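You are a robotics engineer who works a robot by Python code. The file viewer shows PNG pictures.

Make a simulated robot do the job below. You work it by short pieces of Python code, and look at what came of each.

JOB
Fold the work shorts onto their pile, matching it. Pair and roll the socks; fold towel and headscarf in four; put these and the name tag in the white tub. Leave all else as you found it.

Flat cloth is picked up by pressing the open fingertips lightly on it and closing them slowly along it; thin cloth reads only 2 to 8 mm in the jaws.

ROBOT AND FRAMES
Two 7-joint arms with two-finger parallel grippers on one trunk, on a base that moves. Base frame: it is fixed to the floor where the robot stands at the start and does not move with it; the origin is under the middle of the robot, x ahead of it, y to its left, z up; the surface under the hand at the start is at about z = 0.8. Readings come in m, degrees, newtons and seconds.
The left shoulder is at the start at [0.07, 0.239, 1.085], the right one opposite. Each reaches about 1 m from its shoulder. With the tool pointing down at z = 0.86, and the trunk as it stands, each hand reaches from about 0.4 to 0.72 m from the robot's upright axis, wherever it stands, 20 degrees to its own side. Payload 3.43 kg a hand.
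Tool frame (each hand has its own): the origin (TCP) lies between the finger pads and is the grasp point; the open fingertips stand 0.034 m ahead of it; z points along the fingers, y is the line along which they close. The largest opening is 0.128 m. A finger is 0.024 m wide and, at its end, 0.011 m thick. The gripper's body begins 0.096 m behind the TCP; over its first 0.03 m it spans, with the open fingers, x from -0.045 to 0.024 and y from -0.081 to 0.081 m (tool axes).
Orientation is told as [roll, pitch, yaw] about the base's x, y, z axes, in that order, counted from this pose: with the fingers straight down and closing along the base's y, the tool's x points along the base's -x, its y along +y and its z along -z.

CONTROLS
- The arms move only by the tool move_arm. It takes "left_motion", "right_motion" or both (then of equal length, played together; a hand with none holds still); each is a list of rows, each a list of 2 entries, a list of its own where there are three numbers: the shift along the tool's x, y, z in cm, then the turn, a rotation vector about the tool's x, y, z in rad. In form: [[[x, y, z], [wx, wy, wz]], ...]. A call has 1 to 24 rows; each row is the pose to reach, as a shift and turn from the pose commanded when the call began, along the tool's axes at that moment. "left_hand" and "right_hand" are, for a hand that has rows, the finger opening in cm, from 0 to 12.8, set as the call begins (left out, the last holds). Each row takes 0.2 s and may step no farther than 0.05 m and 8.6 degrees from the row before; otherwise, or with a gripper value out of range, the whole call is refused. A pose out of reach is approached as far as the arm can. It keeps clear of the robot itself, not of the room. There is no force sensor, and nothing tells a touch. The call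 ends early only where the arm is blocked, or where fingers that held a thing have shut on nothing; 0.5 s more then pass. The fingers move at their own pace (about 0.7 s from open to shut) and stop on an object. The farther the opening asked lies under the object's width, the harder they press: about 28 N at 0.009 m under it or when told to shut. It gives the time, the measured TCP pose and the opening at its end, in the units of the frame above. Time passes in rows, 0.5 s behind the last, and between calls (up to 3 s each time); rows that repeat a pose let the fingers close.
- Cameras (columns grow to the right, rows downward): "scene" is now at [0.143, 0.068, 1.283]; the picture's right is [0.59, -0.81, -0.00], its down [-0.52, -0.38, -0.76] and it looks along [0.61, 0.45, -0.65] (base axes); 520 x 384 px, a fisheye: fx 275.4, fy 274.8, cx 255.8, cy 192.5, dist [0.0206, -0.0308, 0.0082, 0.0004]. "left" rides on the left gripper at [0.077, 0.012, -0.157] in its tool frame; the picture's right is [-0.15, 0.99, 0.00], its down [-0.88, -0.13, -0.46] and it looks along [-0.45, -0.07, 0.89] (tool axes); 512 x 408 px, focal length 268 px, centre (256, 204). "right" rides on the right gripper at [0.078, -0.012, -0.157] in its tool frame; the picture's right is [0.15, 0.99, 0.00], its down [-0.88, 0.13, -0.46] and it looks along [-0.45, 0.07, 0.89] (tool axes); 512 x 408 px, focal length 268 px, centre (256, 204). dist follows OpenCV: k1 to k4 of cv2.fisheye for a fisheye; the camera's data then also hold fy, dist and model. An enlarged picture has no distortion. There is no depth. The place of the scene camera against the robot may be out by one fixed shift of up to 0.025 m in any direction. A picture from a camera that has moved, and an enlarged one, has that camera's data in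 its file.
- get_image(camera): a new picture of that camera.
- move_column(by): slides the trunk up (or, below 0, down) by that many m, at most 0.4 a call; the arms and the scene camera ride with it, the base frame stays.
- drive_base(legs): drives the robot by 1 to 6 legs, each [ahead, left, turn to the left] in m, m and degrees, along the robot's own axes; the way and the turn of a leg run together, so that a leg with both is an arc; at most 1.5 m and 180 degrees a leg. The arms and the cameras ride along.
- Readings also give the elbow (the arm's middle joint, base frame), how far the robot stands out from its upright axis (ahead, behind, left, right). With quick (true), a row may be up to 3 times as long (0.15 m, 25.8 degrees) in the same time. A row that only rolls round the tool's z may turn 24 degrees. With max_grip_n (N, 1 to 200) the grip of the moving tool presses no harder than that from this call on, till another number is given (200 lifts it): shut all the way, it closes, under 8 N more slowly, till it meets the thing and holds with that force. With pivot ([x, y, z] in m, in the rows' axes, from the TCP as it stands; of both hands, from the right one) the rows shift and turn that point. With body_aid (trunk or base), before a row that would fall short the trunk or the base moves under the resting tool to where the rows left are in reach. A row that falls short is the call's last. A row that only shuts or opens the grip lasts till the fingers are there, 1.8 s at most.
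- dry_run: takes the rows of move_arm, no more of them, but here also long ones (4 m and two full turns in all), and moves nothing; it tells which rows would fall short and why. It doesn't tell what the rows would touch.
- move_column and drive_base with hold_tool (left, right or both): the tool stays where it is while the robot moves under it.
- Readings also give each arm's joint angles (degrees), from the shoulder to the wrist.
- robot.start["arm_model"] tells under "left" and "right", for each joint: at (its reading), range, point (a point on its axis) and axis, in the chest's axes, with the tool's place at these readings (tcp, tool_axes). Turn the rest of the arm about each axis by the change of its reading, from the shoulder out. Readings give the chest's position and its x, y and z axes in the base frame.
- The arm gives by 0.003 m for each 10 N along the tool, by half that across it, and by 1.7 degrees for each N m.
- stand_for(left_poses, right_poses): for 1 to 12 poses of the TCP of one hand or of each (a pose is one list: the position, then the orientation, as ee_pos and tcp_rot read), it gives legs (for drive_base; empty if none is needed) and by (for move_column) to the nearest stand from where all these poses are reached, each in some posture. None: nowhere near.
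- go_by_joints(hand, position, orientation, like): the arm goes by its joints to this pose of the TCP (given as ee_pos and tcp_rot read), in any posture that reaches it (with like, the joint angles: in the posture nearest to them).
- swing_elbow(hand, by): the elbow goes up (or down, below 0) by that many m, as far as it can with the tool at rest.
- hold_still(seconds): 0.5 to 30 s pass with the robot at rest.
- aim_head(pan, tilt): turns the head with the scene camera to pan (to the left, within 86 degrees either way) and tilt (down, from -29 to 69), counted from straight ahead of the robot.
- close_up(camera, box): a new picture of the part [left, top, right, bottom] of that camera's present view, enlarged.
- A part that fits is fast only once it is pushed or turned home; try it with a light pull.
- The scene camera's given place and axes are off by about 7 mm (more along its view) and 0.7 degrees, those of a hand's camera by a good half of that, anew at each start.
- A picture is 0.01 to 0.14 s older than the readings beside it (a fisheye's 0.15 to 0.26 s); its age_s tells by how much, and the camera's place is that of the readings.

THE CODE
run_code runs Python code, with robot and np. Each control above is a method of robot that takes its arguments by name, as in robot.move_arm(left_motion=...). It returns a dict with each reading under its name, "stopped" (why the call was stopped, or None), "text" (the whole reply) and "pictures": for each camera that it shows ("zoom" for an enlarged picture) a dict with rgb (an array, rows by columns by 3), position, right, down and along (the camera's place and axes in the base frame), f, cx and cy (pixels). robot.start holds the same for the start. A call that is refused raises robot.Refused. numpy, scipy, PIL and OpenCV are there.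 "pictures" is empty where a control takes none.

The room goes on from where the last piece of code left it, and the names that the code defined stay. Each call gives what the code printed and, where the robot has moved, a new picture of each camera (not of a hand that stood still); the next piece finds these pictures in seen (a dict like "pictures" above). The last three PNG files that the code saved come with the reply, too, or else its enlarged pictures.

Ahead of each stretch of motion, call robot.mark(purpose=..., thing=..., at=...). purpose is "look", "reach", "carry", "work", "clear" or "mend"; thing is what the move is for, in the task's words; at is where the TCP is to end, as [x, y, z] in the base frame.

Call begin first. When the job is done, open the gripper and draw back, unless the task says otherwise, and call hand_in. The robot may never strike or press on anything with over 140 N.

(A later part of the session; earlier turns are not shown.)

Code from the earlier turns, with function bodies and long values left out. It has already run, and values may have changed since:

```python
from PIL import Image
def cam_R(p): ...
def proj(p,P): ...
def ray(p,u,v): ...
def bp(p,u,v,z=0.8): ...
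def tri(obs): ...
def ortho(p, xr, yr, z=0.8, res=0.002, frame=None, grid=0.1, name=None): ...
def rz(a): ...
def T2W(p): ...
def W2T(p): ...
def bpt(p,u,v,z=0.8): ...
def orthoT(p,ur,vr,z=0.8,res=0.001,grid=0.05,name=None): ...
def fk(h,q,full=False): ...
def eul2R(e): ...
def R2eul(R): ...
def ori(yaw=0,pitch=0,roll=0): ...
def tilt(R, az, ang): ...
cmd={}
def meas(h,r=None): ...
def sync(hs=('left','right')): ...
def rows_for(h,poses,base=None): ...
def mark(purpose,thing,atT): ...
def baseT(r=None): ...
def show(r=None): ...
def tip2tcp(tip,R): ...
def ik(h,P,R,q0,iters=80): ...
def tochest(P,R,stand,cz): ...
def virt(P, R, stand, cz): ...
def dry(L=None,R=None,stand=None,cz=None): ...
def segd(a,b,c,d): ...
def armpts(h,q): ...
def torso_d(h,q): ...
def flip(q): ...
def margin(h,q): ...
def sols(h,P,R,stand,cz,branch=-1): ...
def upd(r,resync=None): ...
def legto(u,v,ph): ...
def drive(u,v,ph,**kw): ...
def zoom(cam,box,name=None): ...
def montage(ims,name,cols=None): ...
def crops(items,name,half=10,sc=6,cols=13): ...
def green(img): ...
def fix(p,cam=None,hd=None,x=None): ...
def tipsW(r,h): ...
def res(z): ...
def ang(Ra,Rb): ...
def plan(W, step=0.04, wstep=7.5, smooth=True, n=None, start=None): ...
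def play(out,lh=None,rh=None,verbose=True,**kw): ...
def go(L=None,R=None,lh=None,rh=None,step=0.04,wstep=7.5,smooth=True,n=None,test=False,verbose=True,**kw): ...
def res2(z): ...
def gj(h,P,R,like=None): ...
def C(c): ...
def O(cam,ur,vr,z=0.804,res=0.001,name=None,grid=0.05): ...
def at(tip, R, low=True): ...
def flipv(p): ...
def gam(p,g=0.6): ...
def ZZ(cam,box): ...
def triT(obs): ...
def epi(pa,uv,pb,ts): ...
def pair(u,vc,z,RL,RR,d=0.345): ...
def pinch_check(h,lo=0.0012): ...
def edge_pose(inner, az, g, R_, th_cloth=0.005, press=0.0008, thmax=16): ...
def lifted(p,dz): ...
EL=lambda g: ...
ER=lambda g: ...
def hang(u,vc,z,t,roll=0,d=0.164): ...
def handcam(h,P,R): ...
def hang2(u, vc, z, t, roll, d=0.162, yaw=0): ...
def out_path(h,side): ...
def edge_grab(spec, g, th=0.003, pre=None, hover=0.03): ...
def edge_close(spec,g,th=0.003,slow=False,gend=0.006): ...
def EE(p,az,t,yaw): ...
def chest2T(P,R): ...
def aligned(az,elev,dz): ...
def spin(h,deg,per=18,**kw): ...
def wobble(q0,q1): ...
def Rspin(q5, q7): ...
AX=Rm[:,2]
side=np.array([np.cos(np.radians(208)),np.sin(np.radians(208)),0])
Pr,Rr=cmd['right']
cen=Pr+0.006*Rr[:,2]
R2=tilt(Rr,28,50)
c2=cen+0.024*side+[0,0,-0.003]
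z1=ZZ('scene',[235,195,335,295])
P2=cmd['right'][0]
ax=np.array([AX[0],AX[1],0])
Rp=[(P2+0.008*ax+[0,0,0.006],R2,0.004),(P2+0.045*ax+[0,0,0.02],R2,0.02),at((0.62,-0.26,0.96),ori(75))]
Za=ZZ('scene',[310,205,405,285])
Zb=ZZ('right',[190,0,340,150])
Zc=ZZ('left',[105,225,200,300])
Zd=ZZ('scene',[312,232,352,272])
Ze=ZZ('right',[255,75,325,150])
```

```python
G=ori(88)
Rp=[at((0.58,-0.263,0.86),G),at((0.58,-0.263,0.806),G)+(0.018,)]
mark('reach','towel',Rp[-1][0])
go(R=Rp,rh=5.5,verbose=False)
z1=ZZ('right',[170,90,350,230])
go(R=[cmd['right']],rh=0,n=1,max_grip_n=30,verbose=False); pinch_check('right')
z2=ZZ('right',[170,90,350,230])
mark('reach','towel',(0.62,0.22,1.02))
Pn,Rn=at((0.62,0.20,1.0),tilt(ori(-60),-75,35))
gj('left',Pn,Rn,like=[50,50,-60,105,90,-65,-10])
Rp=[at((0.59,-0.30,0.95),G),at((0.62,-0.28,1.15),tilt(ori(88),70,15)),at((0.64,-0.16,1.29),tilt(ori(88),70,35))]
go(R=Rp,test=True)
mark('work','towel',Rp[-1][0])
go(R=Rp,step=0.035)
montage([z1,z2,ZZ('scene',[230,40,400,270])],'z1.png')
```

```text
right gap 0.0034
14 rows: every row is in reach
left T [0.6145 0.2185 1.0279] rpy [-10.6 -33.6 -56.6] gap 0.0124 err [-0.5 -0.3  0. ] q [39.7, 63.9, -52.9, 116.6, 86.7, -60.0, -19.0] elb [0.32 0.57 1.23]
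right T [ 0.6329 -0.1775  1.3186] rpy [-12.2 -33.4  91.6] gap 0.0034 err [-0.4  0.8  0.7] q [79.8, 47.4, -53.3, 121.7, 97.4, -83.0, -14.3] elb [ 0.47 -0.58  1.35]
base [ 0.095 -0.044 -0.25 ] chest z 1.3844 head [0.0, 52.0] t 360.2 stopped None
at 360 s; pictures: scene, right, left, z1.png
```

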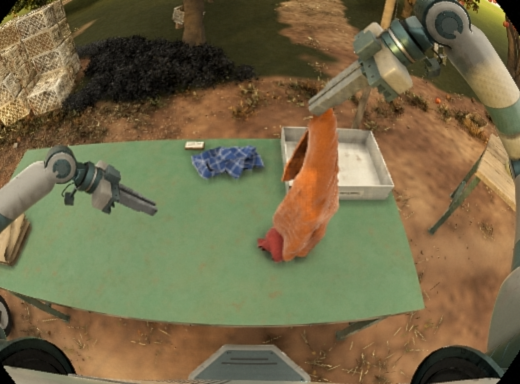

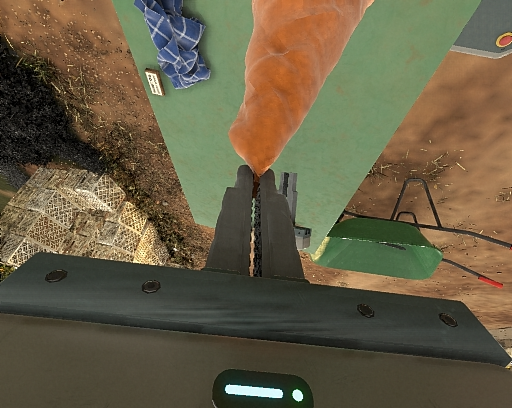

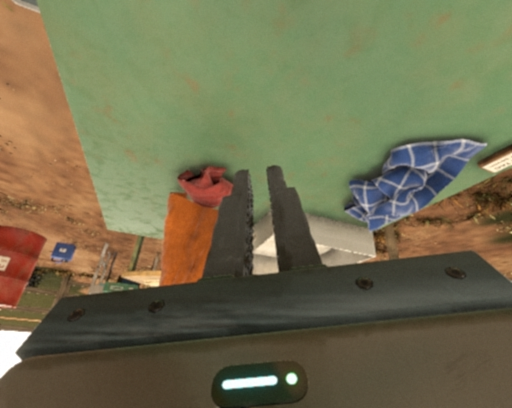

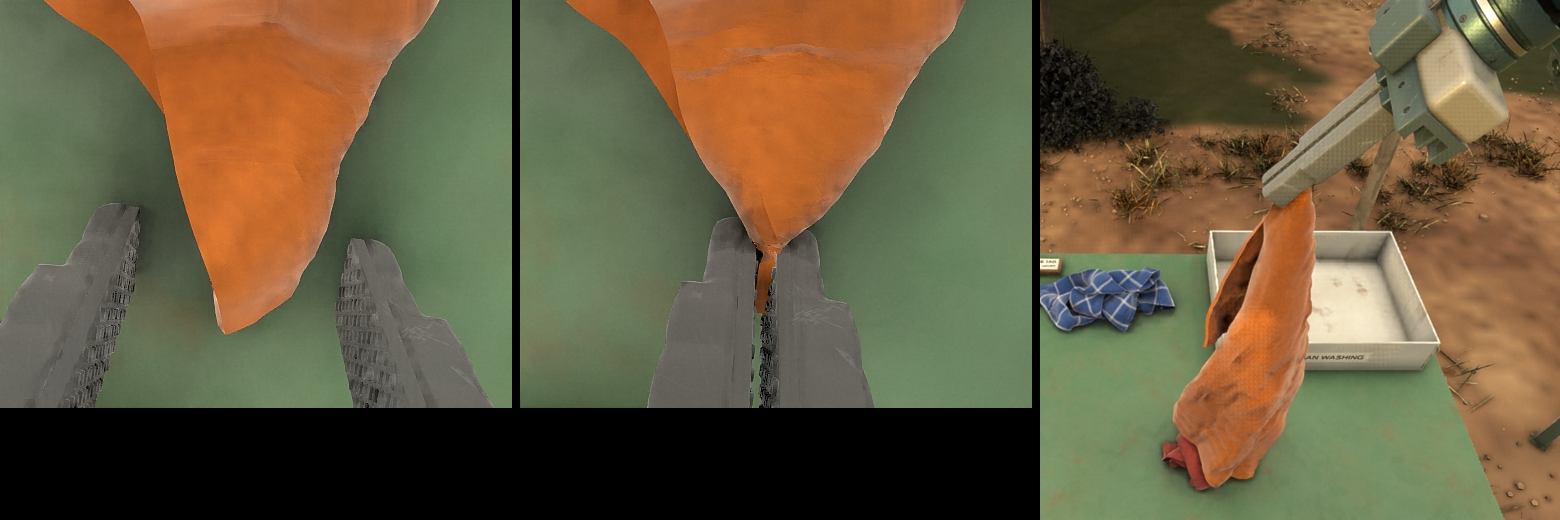

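```python
mark('work','towel',cmd['right'][0]+[0,0,0.13])
upd(robot.move_column(by=0.13),('left','right')); show()
Za=ZZ('scene',[240,95,380,290]); Zb=flipv(ZZ('left',[120,120,280,300]))
montage([Za,Zb],'z1.png')
```

```text
left T [0.6149 0.2187 1.1024] rpy [-10.6 -33.6 -56.6] gap 0.0124 err [0. 0. 0.] q [39.3, 63.7, -52.5, 116.5, 86.5, -60.2, -19.0] elb [0.32 0.57 1.31]
right T [ 0.6332 -0.1775  1.3924] rpy [-12.6 -33.2  92. ] gap 0.0034 err [0. 0. 0.] q [80.0, 47.7, -54.0, 122.0, 97.2, -82.4, -14.4] elb [ 0.47 -0.58  1.43]
base [ 0.095 -0.044 -0.25 ] chest z 1.46 head [0.0, 52.0] t 362.2 stopped None
at 363 s; pictures: scene, right, left, z1.png
```

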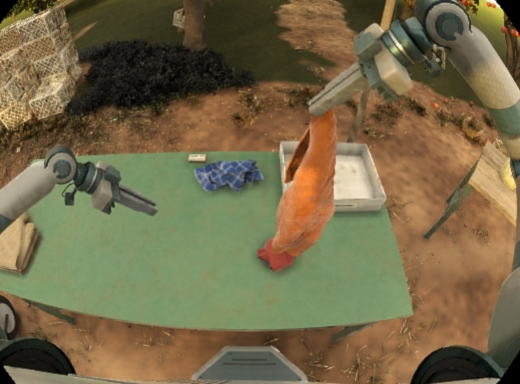

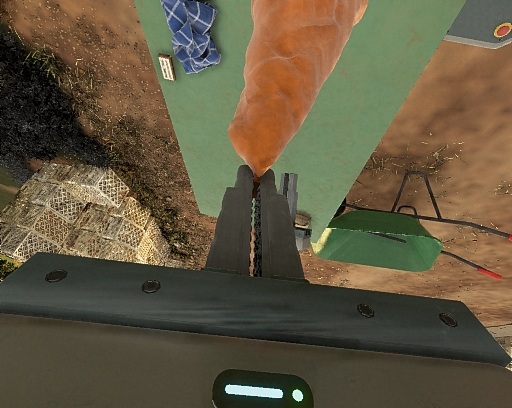

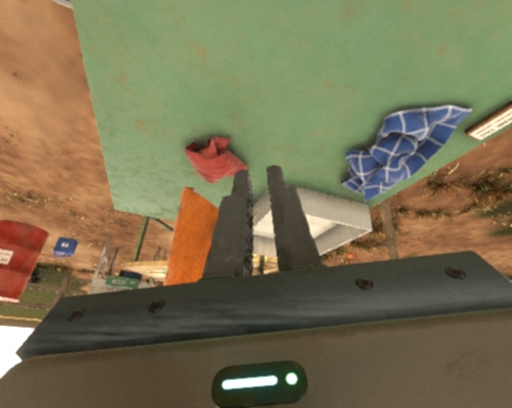

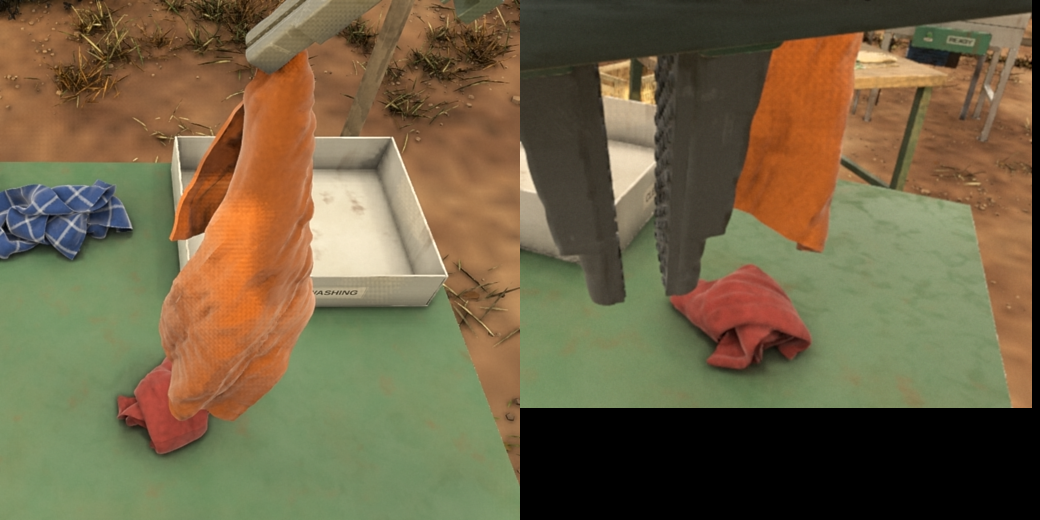

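```python
mark('carry','towel',cmd['right'][0]+[0,0.45,0])
drive(0.095,0.40,0)
Lp=[at((0.68,0.50,1.10),ori(-90,-68))]
go(L=Lp,test=True)
mark('reach','towel',Lp[-1][0])
go(L=Lp,lh=5)
Za=ZZ('scene',[240,95,380,290]); Zb=flipv(ZZ('left',[130,50,380,290]))
montage([Za,gam(Zb,0.8)],'z1.png')
```

```text
6 rows: every row is in reach
left T [0.6808 0.5293 1.1122] rpy [  0.4 -67.9 -90.3] gap 0.0504 err [ 0.8 -2.2 -0.5] q [35.3, 41.3, -43.5, 92.4, 114.3, -61.5, -72.4] elb [0.38 0.91 1.2 ]
right T [0.6344 0.2704 1.3929] rpy [-12.6 -33.3  92.5] gap 0.0034 err [ 0.4 -2.9 -0.4] q [80.1, 47.8, -54.0, 122.1, 97.2, -82.4, -14.3] elb [ 0.47 -0.13  1.43]
base [0.098 0.403 0.25 ] chest z 1.46 head [0.0, 52.0] t 367.9 stopped None
at 368 s; pictures: scene, right, left, z1.png
```

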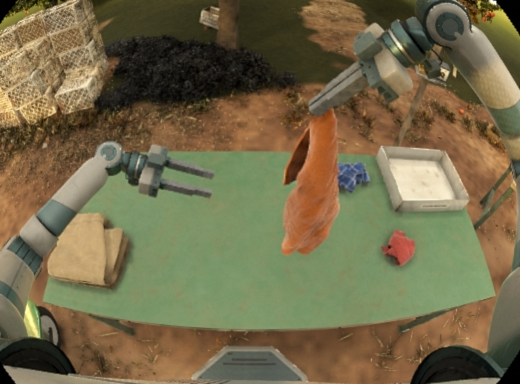

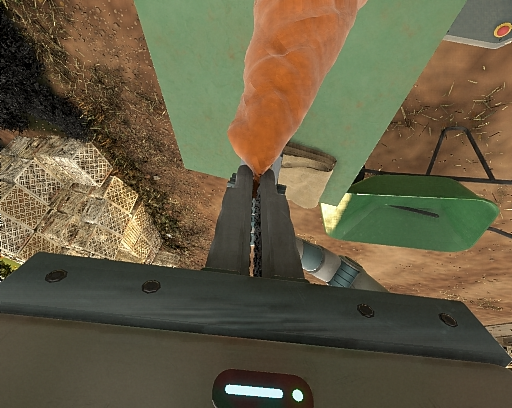

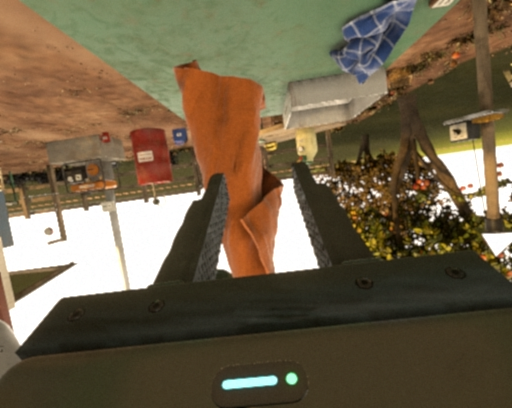

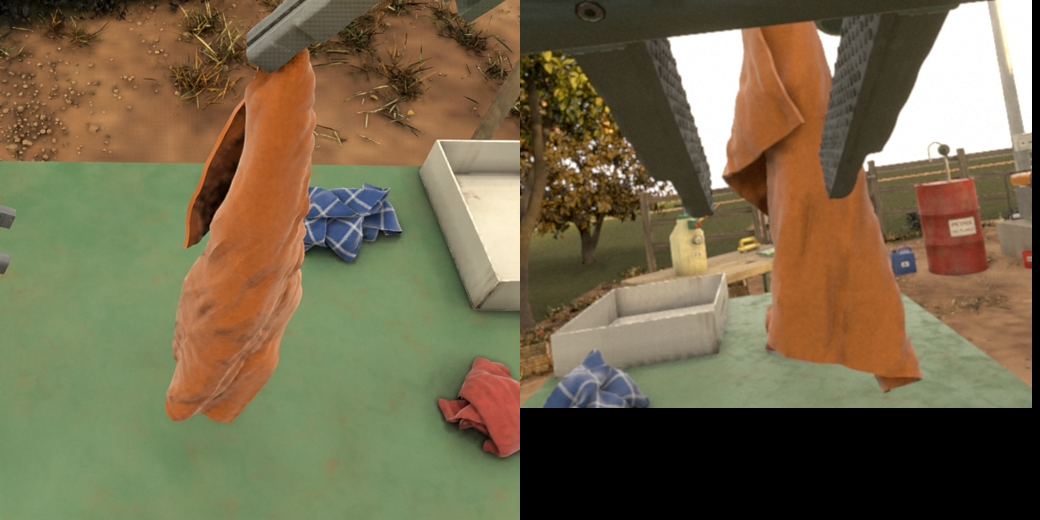

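```python
print('corner',triT([(Za,186,247),(Zb,283,121)]))
epi(Zb,(283,121),[Za],np.arange(0.33,0.42,0.015)); print()
epi(Zb,(205,175),[Za],np.arange(0.36,0.46,0.015)); print()
epi(Zb,(245,40),[Za],np.arange(0.38,0.48,0.015))
print('low',triT([(Za,175,420),(Zb,400,378)]),triT([(Za,225,422),(Zb,250,345)]))
Zc=ZZ('scene',[272,125,322,195]); Zd=flipv(ZZ('left',[225,160,300,280]))
montage([gam(Zc,0.8),gam(Zd,0.8)],'z1.png')
```

```text
corner (array([0.6401, 0.3189, 1.1479]), 1.3)
[0.647 0.379 1.139] [array([124., 248.])]
[0.645 0.364 1.141] [array([139., 248.])]
[0.643 0.35  1.143] [array([154., 249.])]
[0.641 0.335 1.145] [array([169., 249.])]
[0.639 0.32  1.147] [array([185., 250.])]
[0.637 0.305 1.149] [array([200., 250.])]

[0.709 0.345 1.11 ] [array([155., 219.])]
[0.71 0.33 1.11] [array([168., 218.])]
[0.711 0.315 1.111] [array([182., 218.])]
[0.712 0.3   1.111] [array([196., 217.])]
[0.713 0.285 1.112] [array([210., 216.])]
[0.714 0.27  1.112] [array([224., 215.])]
[0.715 0.255 1.113] [array([237., 215.])]

[0.663 0.343 1.214] [array([165., 183.])]
[0.662 0.329 1.218] [array([181., 181.])]
[0.661 0.314 1.223] [array([198., 178.])]
[0.66  0.3   1.228] [array([214., 176.])]
[0.659 0.286 1.232] [array([231., 173.])]
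[0.658 0.272 1.237] [array([248., 170.])]
[0.657 0.257 1.241] [array([266., 168.])]
low (array([0.567 , 0.3112, 0.917 ]), 5.8) (array([0.6337, 0.2398, 0.9116]), 63.8)
at 372 s; pictures: z1.png
```

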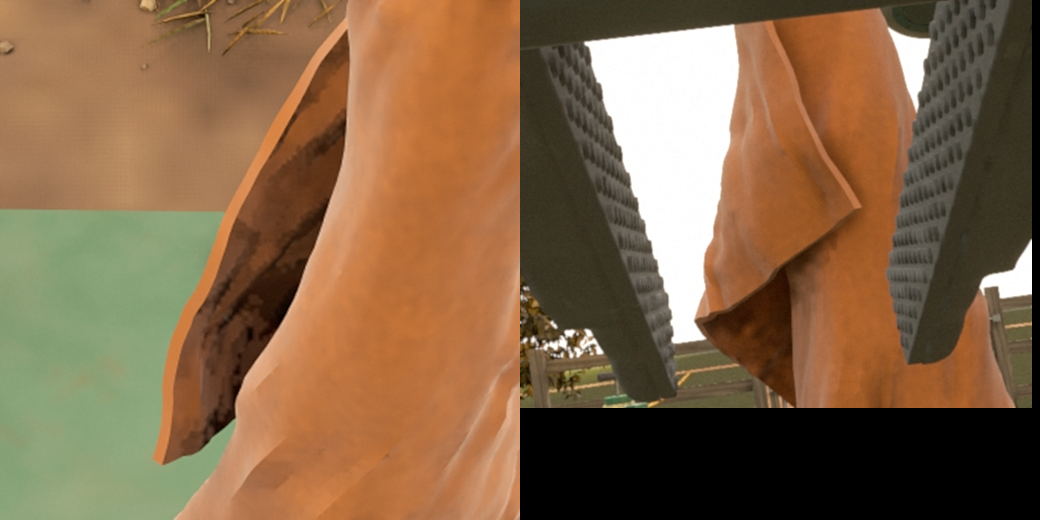

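```python
sync()
G=ori(-25,-70); a=G[:,2]; T0=np.array([0.668,0.311,1.157])
Lp=[at((0.61,0.42,1.16),ori(-50,-70)),at(T0-0.065*a,G)]
go(L=Lp+[at(T0,G)],test=True)
mark('reach','towel',at(T0,G)[0])
go(L=Lp,lh=3.8)
Za=ZZ('scene',[240,125,330,215]); Zb=flipv(ZZ('left',[170,90,350,270]))
montage([gam(Za,0.8),gam(Zb,0.8)],'z1.png')
```

```text
11 rows: every row is in reach
left T [0.5829 0.3488 1.1911] rpy [ -0.4 -69.8 -24.6] gap 0.0382 err [-0.8 -1.5  0.2] q [3.8, 0.0, -44.9, 138.0, -18.1, -73.5, 15.0] elb [0.22 0.62 1.03]
right T [0.6342 0.2696 1.3928] rpy [-12.6 -33.3  92.5] gap 0.0034 err [-0.1 -0.8 -0.1] q [80.1, 47.6, -54.1, 121.9, 97.2, -82.5, -14.4] elb [ 0.48 -0.13  1.43]
base [0.098 0.403 0.25 ] chest z 1.4599 head [0.0, 52.0] t 378.0 stopped None
at 378 s; pictures: scene, left, z1.png
```

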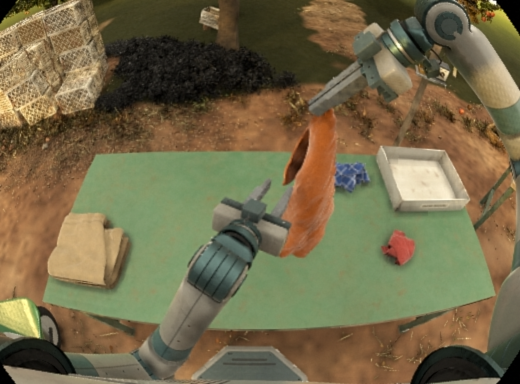

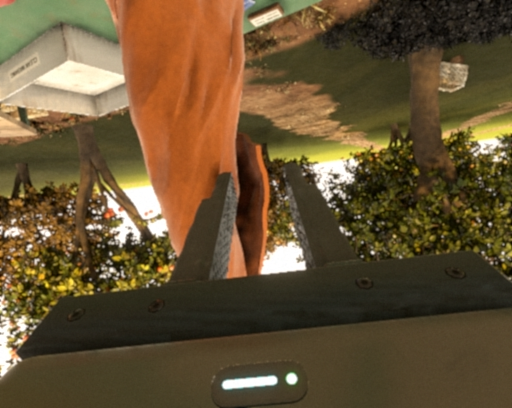

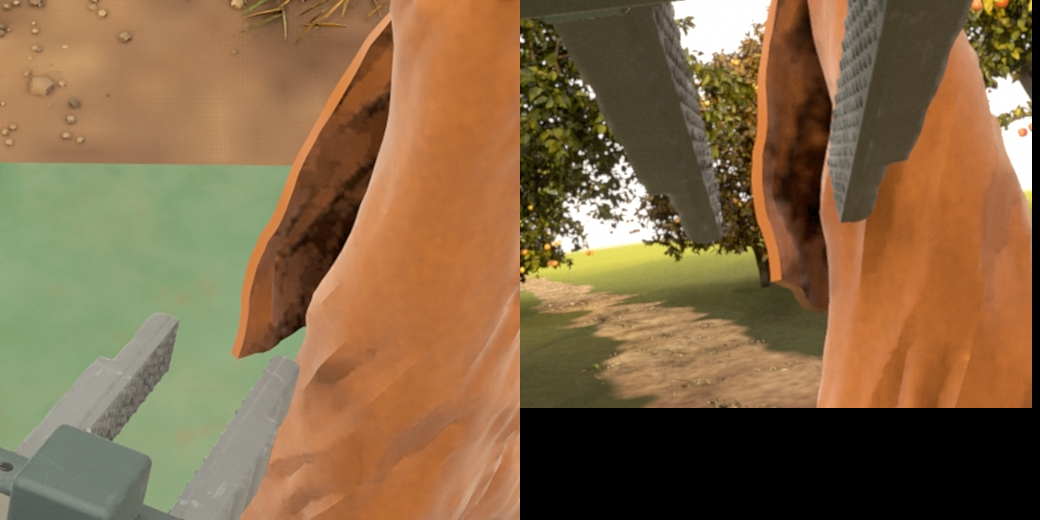

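```python
print(triT([(Za,238,356),(Zb,255,281)]))
T0=np.array([0.667,0.313,1.158])
mark('reach','towel',at(T0,G)[0])
go(L=[at(T0,G)],step=0.02,verbose=False)
z1=ZZ('scene',[250,135,330,215])
go(L=[cmd['left']],lh=0,n=1,max_grip_n=30); pinch_check('left')
montage([gam(z1,0.8),gam(ZZ('scene',[250,135,330,215]),0.8),gam(flipv(ZZ('left',[170,90,350,270])),0.8)],'z1.png')
```

```text
(array([0.6427, 0.3251, 1.1484]), 1.7)
left T [0.6374 0.3266 1.1703] rpy [ -0.2 -69.7 -24.7] gap 0.0025 err [-0.7  0.1  0.7] q [8.1, -1.5, -42.4, 127.8, -15.6, -67.6, 16.3] elb [0.25 0.61 1.04]
right T [0.6341 0.2691 1.3929] rpy [-12.6 -33.3  92.5] gap 0.0034 err [-0.2 -1.3  0. ] q [80.1, 47.6, -54.0, 121.9, 97.2, -82.5, -14.4] elb [ 0.48 -0.13  1.43]
base [0.098 0.403 0.25 ] chest z 1.4599 head [0.0, 52.0] t 381.3 stopped None
left gap 0.0025
at 382 s; pictures: scene, left, z1.png
```

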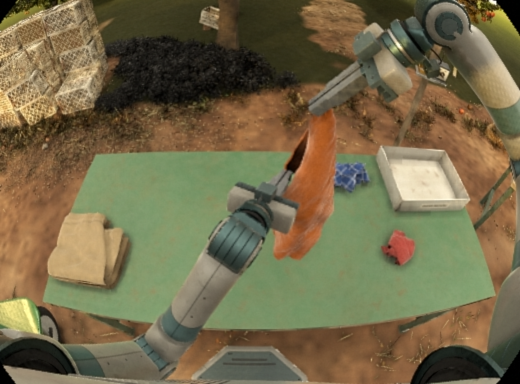

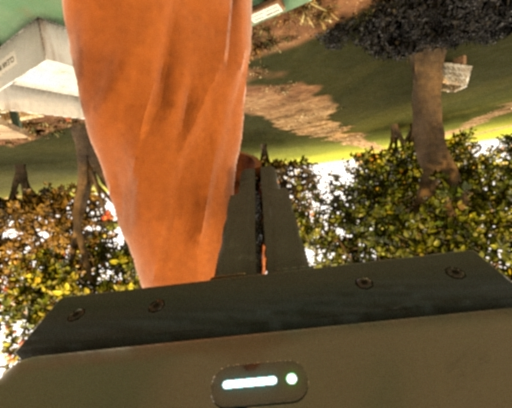

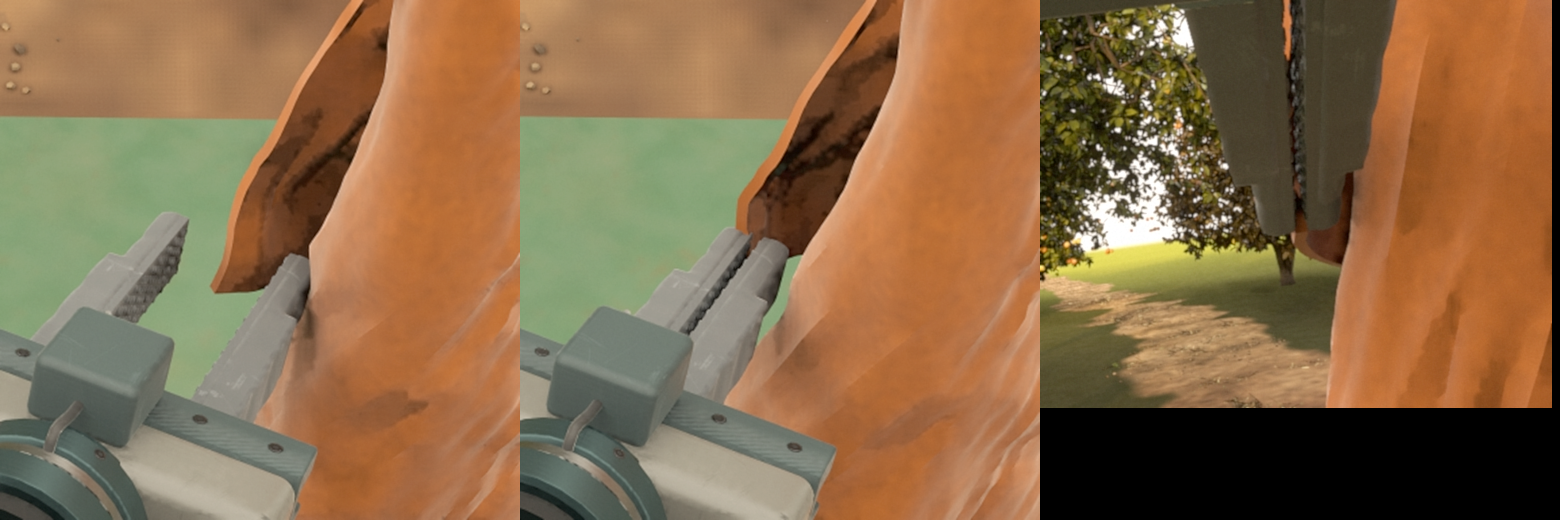

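```python
Lp=[at((0.665,0.41,1.185),ori(-50,-55)),at((0.64,0.505,1.29),ori(-90,-35))]
Rp=[at((0.641,0.288,1.345),ori(90,-42)),at((0.64,0.295,1.29),ori(90,-55))]
go(L=Lp,R=Rp,test=True,step=0.03)
mark('work','towel',Lp[-1][0])
go(L=Lp,R=Rp,step=0.03)
Za=ZZ('scene',[180,100,340,280])
montage([Za,ZZ('left',[130,0,400,250]),ZZ('right',[130,0,400,250])],'z1.png')
```

```text
10 rows: every row is in reach
left T [0.6393 0.5248 1.3191] rpy [  0.  -34.8 -90.4] gap 0.0025 err [-0.7  0.3  1.2] q [59.3, 35.3, -35.4, 115.0, 93.6, -99.0, -20.8] elb [0.49 0.88 1.3 ]
right T [0.6394 0.2673 1.3102] rpy [  0.1 -55.3  89.8] gap 0.0034 err [-0.6  0.1  0.7] q [57.7, 52.0, -47.5, 114.5, 110.5, -66.5, -37.5] elb [ 0.42 -0.16  1.33]
base [0.097 0.403 0.25 ] chest z 1.4602 head [0.0, 52.0] t 387.5 stopped None
at 388 s; pictures: scene, right, left, z1.png
```

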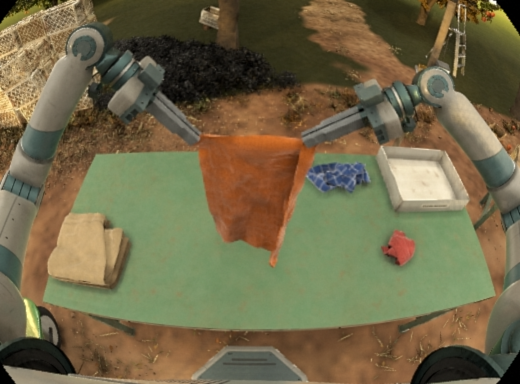

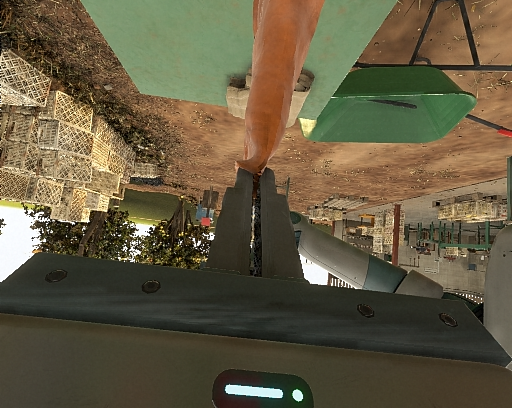

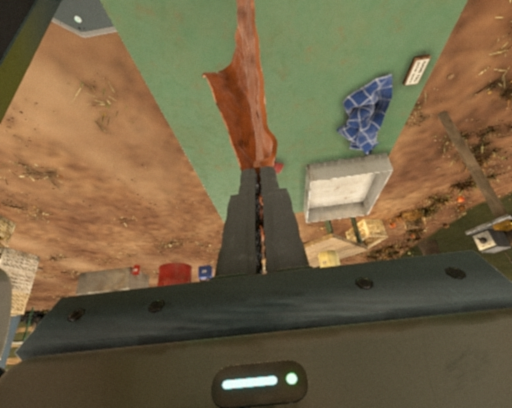

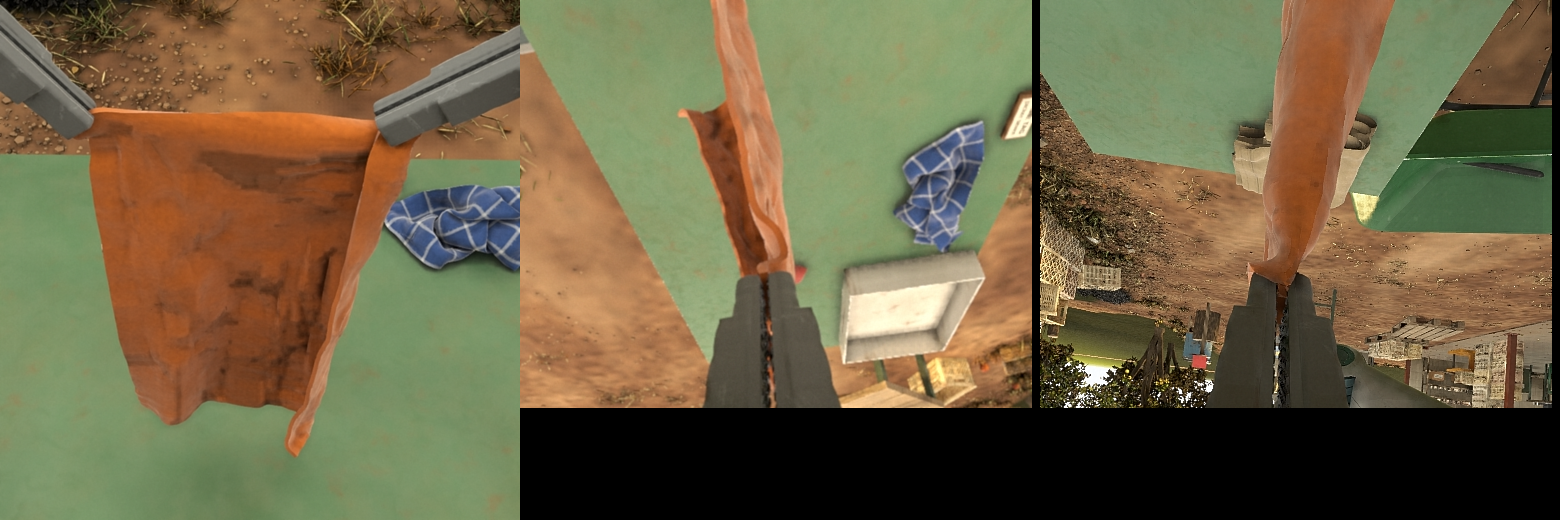

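```python
for yw in(255,245,235):
    Rp=[at((0.62,0.29,1.285),tilt(ori(170),90,20)),at((0.60,0.285,1.275),ori(yw))]
    Lp=[at((0.62,0.503,1.285),ori(-90,-33)),at((0.60,0.503,1.275),ori(-90,-30))]
    print(yw,end=' '); go(L=Lp,R=Rp,test=True)
```

```text
255 24 rows: every row is in reach
245 22 rows: every row is in reach
235 21 rows: every row is in reach
at 391 s; pictures: scene
```

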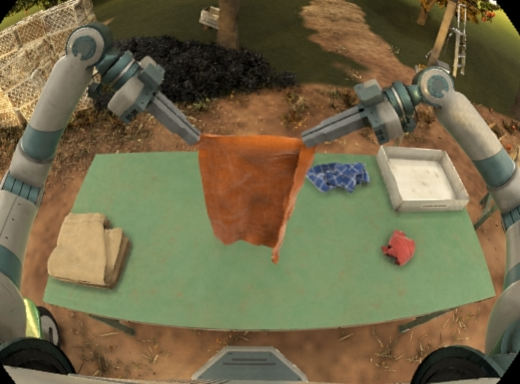

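```python
Rp=[at((0.58,0.29,1.29),tilt(ori(170),90,20)),at((0.52,0.285,1.285),ori(252))]
Lp=[at((0.58,0.503,1.29),ori(-90,-33)),at((0.52,0.503,1.285),ori(-90,-30))]
go(L=Lp,R=Rp,test=True)
mark('work','towel',Lp[-1][0])
go(L=Lp,R=Rp)
Za=ZZ('scene',[160,110,360,320]); Zb=ZZ('left',[130,0,400,250])
montage([Za,Zb,ZZ('right',[130,0,400,250])],'z1.png')
```

```text
23 rows: every row is in reach
left T [0.5204 0.5204 1.3149] rpy [ -0.1 -30.  -90.1] gap 0.0025 err [0.4 0.4 0.5] q [60.8, 40.2, -39.2, 136.4, 97.3, -96.8, -1.7] elb [0.47 0.9  1.32]
right T [0.5198 0.284  1.3184] rpy [-1.000e-01 -1.000e-01 -1.079e+02] gap 0.0029 err [-0.2 -1.  -0.6] q [92.8, 33.6, -75.0, 132.1, 102.9, -100.6, -151.8] elb [ 0.54 -0.05  1.49]
base [0.098 0.403 0.25 ] chest z 1.4602 head [0.0, 52.0] t 399.2 stopped None
at 400 s; pictures: scene, right, left, z1.png
```

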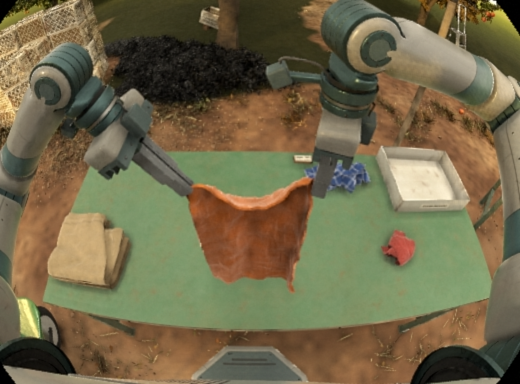

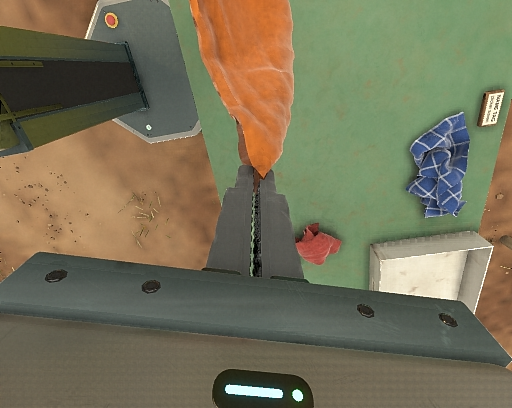

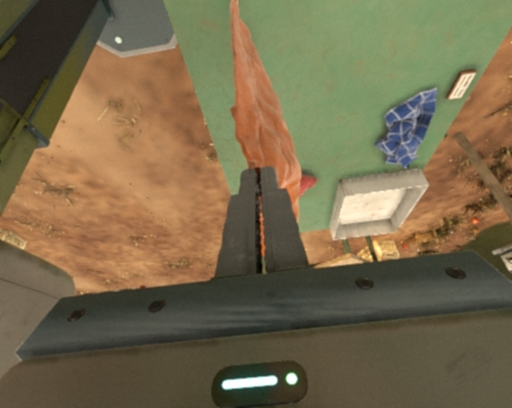

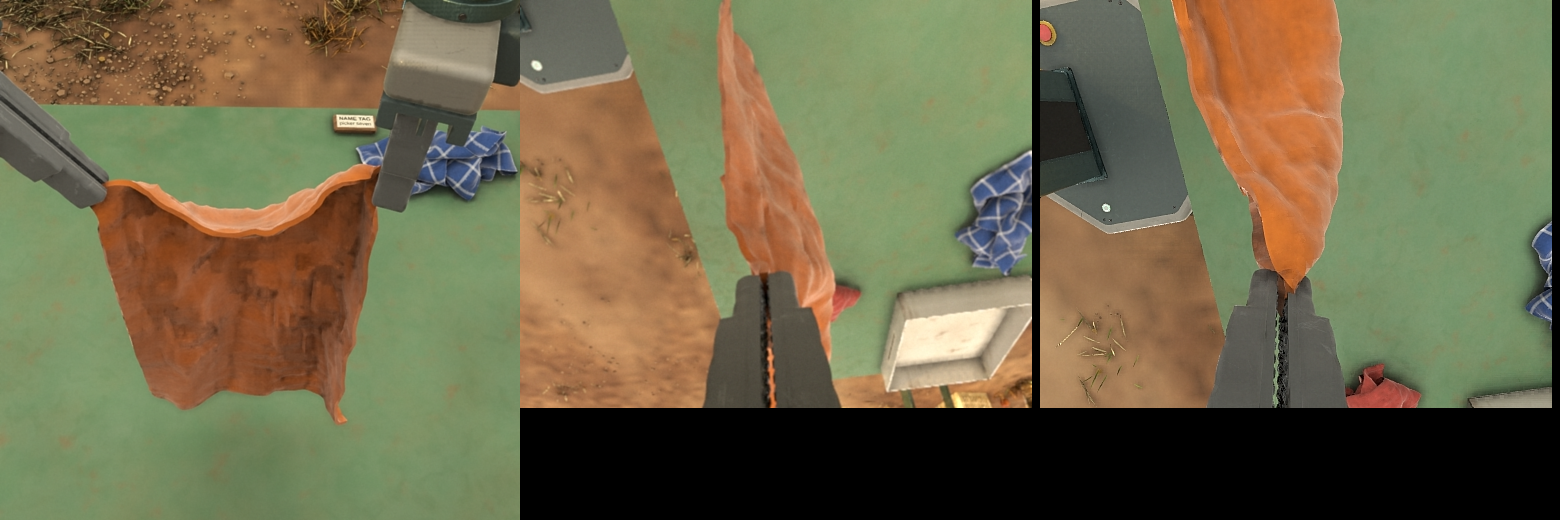

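```python
Rp=[at((0.52,0.272,1.285),ori(262))]; Lp=[at((0.52,0.516,1.285),ori(-90,-30))]
mark('work','towel',Lp[-1][0])
go(L=Lp,R=Rp,step=0.008)
Za=ZZ('scene',[160,130,360,320])
def onplane_u(p,px,py,u):
    d=W2T(ray(p,px,py)); o=W2T(p['position']); return o+d*(u-o[0])/d[0]
montage([Za,ZZ('right',[130,0,400,250])],'z1.png')
```

```text
left T [0.52   0.5335 1.3153] rpy [ -0.1 -30.1 -90.1] gap 0.0025 err [-0.   0.5  0.9] q [60.1, 42.3, -38.0, 136.4, 98.5, -96.6, -3.5] elb [0.46 0.92 1.32]
right T [0.5192 0.2719 1.3191] rpy [ -0.2  -0.1 -97.8] gap 0.0027 err [-0.8 -0.1  0.1] q [91.9, 35.3, -73.7, 132.7, 103.1, -101.6, -163.1] elb [ 0.53 -0.06  1.48]
base [0.097 0.403 0.25 ] chest z 1.4602 head [0.0, 52.0] t 400.8 stopped None
at 401 s; pictures: scene, right, left, z1.png
```

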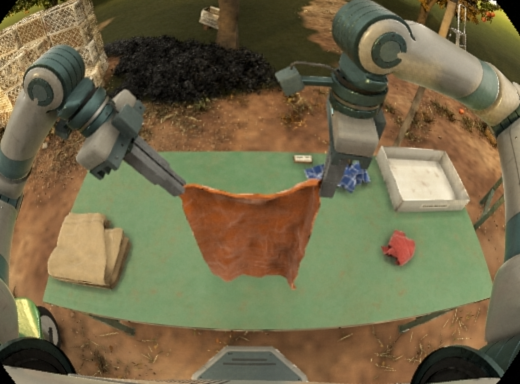

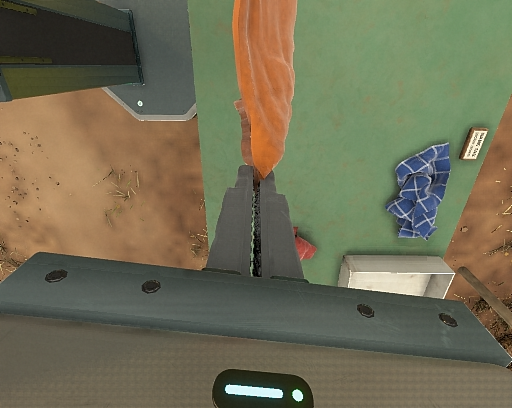

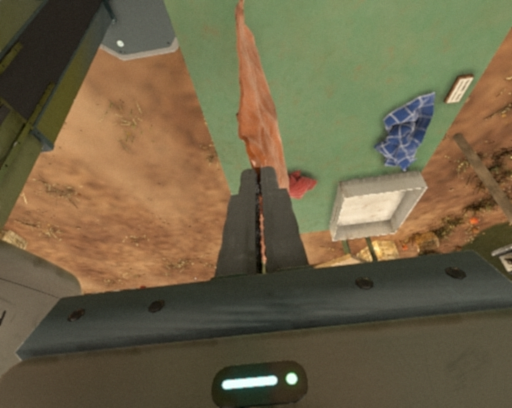

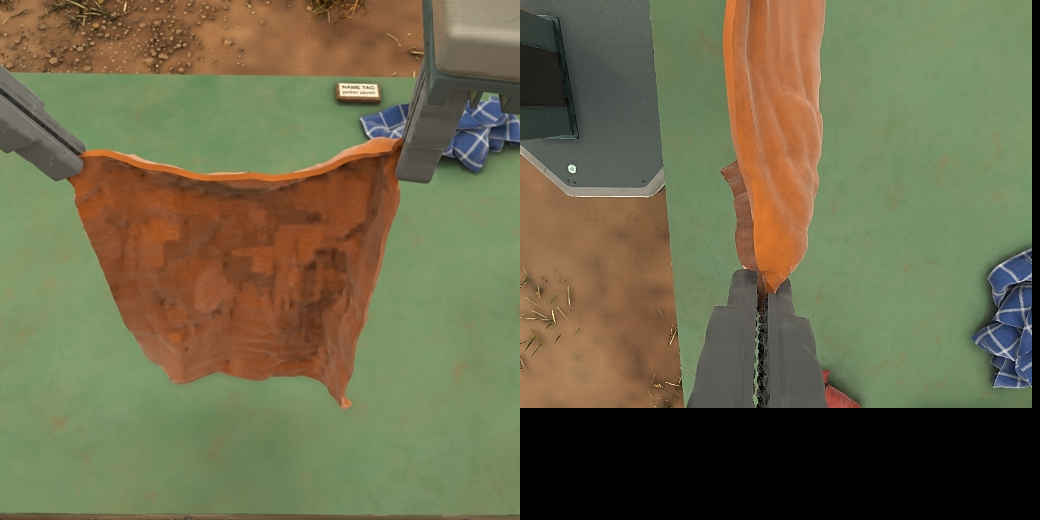

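```python
import inspect
show()
```

```text
left T [0.52   0.5335 1.3153] rpy [ -0.1 -30.1 -90.1] gap 0.0025 err [-0.   0.5  0.9] q [60.1, 42.3, -38.0, 136.4, 98.5, -96.6, -3.5] elb [0.46 0.92 1.32]
right T [0.5192 0.2719 1.3191] rpy [ -0.2  -0.1 -97.8] gap 0.0027 err [-0.8 -0.1  0.1] q [91.9, 35.3, -73.7, 132.7, 103.1, -101.6, -163.1] elb [ 0.53 -0.06  1.48]
base [0.097 0.403 0.25 ] chest z 1.4602 head [0.0, 52.0] t 400.8 stopped None
at 401 s; pictures: none, as the robot has not moved
```

```python
ps=[fix(robot.get_image(camera=c)['pictures'][c],c) for c in('scene','left','right')]
montage(ps,'z1.png',3)
z=ZZ('scene',[100,0,420,384]); Image.fromarray(z['rgb']).save('z2.png'); print(z['rgb'].shape)
```

```text
(520, 520, 3)
at 403 s; pictures: z1.png, z2.png
```

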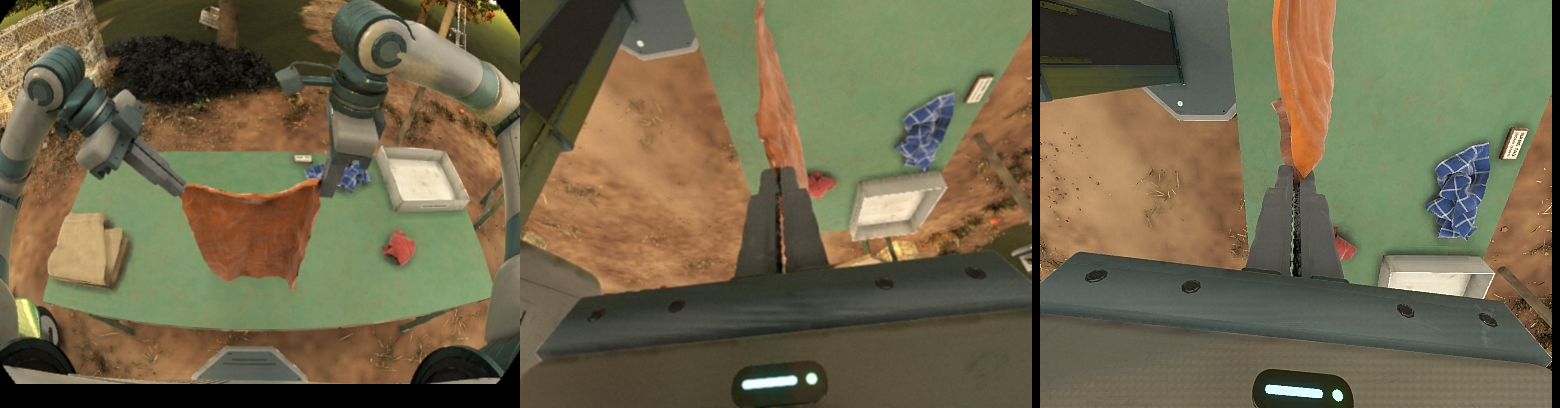

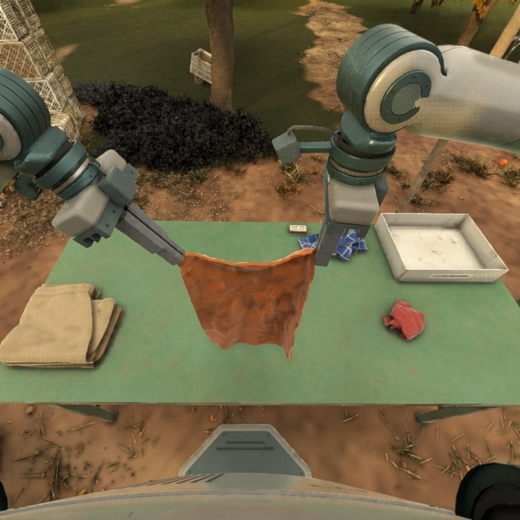

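```python
zs=ZZ('scene',[170,170,330,300]); zl=ZZ('left',[200,0,330,200]); zr=ZZ('right',[200,0,330,200])
Image.fromarray(zs['rgb']).resize((zs['rgb'].shape[1]*2,zs['rgb'].shape[0]*2),Image.LANCZOS).save('z1.png')
montage([zl,zr],'z2.png'); print(zs['rgb'].shape,zl['rgb'].shape, W2T(zs['position']),W2T(zl['position']),W2T(zr['position']))
```

```text
(520, 520, 3) (408, 512, 3) [0.24993732 0.39416782 1.64851812] [0.5285781  0.68042328 1.41120879] [0.52034037 0.35119038 1.47463279]
at 403 s; pictures: z1.png, z2.png
```

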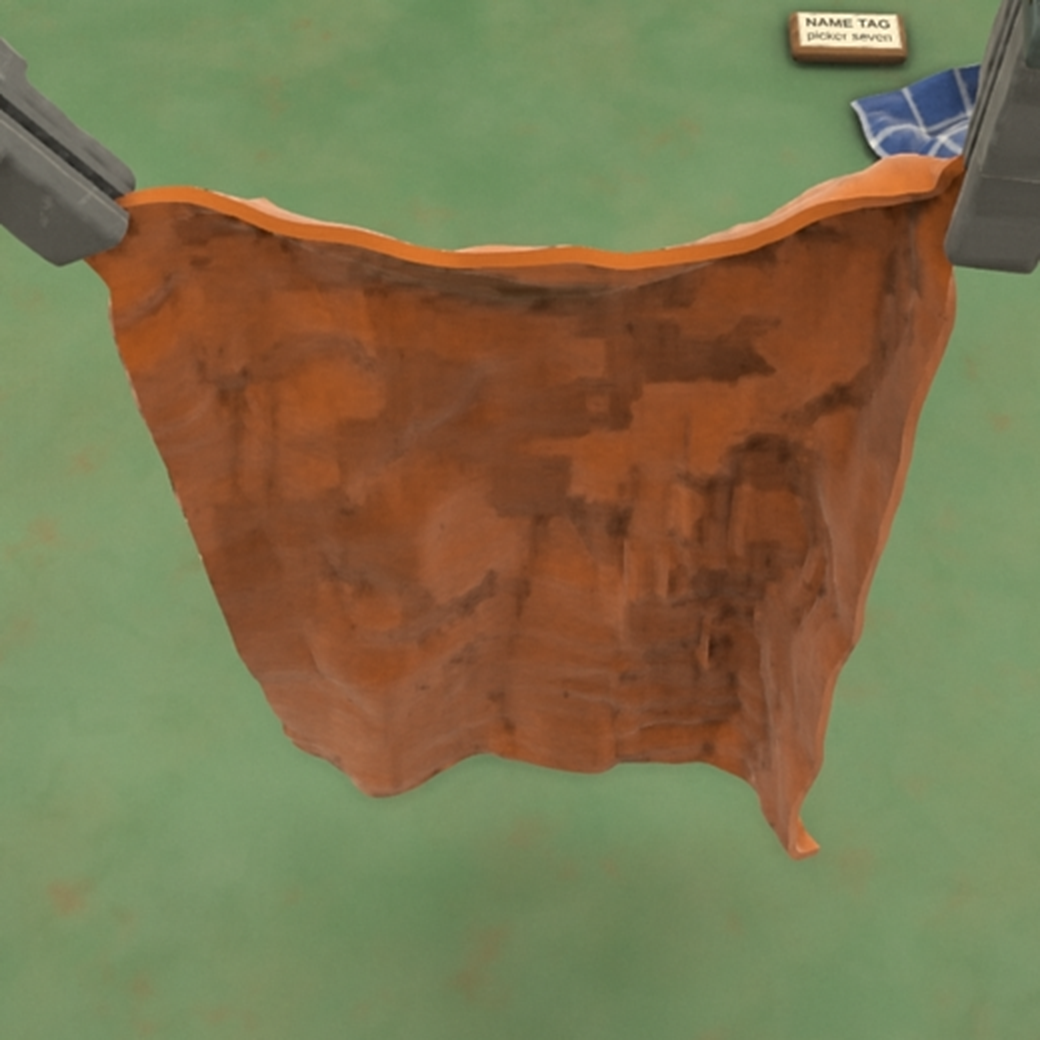

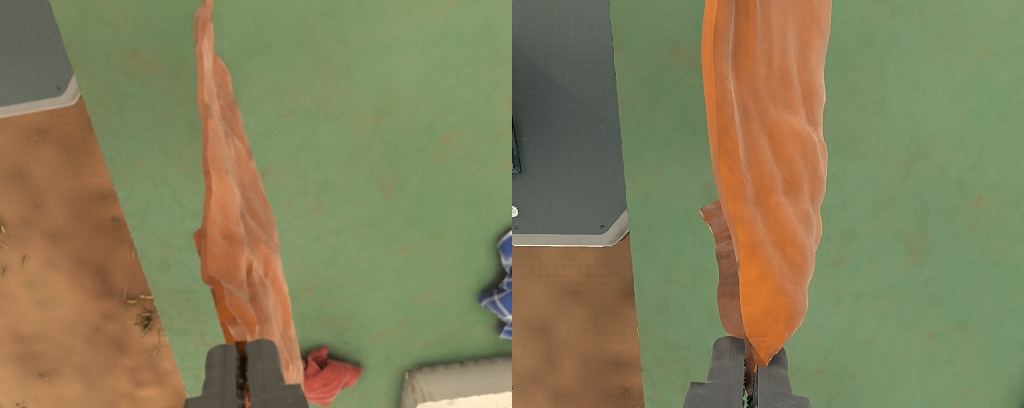

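```python
print('BR',triT([(zs,401,427),(zr,188,210)]), triT([(zs,401,427),(zl,193,236)]))
pl=ps[1]
zl2=ZZ('left',[220,0,300,60]); Image.fromarray(zl2['rgb']).save('z1.png')
for u in(0.49,0.5,0.52,0.54): print(u,onplane_u(zs,141.5,366.5,u).round(3),onplane_u(zs,190,398,u).round(3),onplane_u(zs,300,385,u).round(3),onplane_u(zs,250,130,u).round(3))
print(triT([(zs,141.5,366.5),(zl,207,0)]))
```

```text
BR (array([0.4698, 0.2799, 0.9051]), 1.6) (array([0.4692, 0.2789, 0.9033]), 1.2)
0.49 [0.49  0.498 0.993] [0.49  0.465 0.916] [0.49  0.369 0.952] [0.49  0.406 1.319]
0.5 [0.5   0.503 0.965] [0.5   0.468 0.886] [0.5   0.368 0.923] [0.5   0.406 1.305]
0.52 [0.52  0.511 0.911] [0.52  0.474 0.825] [0.52  0.366 0.865] [0.52  0.407 1.278]
0.54 [0.54  0.52  0.856] [0.54  0.48  0.764] [0.54  0.364 0.807] [0.54  0.408 1.25 ]
(array([0.519 , 0.5076, 0.922 ]), 4.2)
at 403 s; pictures: z1.png
```

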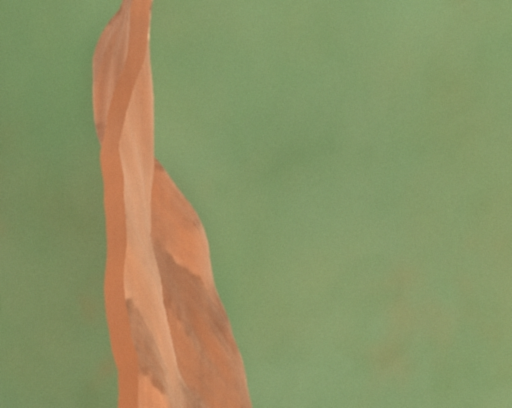

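```python
def dvec(az): return np.array([np.cos(np.radians(az)),np.sin(np.radians(az)),0])
def tw(c,z,az,lean=0,d=0.247,yr=262,tl=-30):
    # both hands on the towel's top corners; c: middle (u,v); az: lay direction; lean: fingers toward az
    n=dvec(az+90); c=np.array([c[0],c[1],z])
    return at(c+n*d/2,tilt(ori(-90+az,tl),az,lean)),at(c-n*d/2,tilt(ori(yr+az),az,lean))
AZ=-30; c0=np.array([0.545,0.655]); e=dvec(AZ)[:2]
seq=[tw(c0,1.20,AZ,0),tw(c0+e*0.085,1.135,AZ,8),tw(c0+e*0.235,0.99,AZ,22),tw(c0+e*0.14,0.93,AZ,30),tw(c0+e*0.05,0.815,AZ,40)]
stand=(0.097,0.56,0)
print(dry([s[0] for s in seq],[s[1] for s in seq],stand,None))
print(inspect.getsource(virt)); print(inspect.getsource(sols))
```

```text
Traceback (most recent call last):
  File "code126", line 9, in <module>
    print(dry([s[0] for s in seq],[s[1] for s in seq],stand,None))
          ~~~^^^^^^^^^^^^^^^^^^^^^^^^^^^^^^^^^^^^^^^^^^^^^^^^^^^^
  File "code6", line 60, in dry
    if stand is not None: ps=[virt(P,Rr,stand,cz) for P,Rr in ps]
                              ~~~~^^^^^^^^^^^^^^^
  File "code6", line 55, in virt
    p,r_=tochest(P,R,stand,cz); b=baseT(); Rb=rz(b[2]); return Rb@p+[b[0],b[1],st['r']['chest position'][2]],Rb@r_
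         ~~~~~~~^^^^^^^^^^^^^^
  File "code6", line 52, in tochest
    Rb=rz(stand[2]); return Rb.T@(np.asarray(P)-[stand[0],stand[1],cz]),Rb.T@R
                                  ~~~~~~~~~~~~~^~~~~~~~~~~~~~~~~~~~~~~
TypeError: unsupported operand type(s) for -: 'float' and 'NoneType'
at 403 s; pictures: none, as the robot has not moved
```

```python
for cz in(1.46,1.40):
    print(cz,dry([s[0] for s in seq],[s[1] for s in seq],stand,cz))
```

```text
1.46 every row is in reach
1.4 every row is in reach
at 403 s; pictures: scene
```

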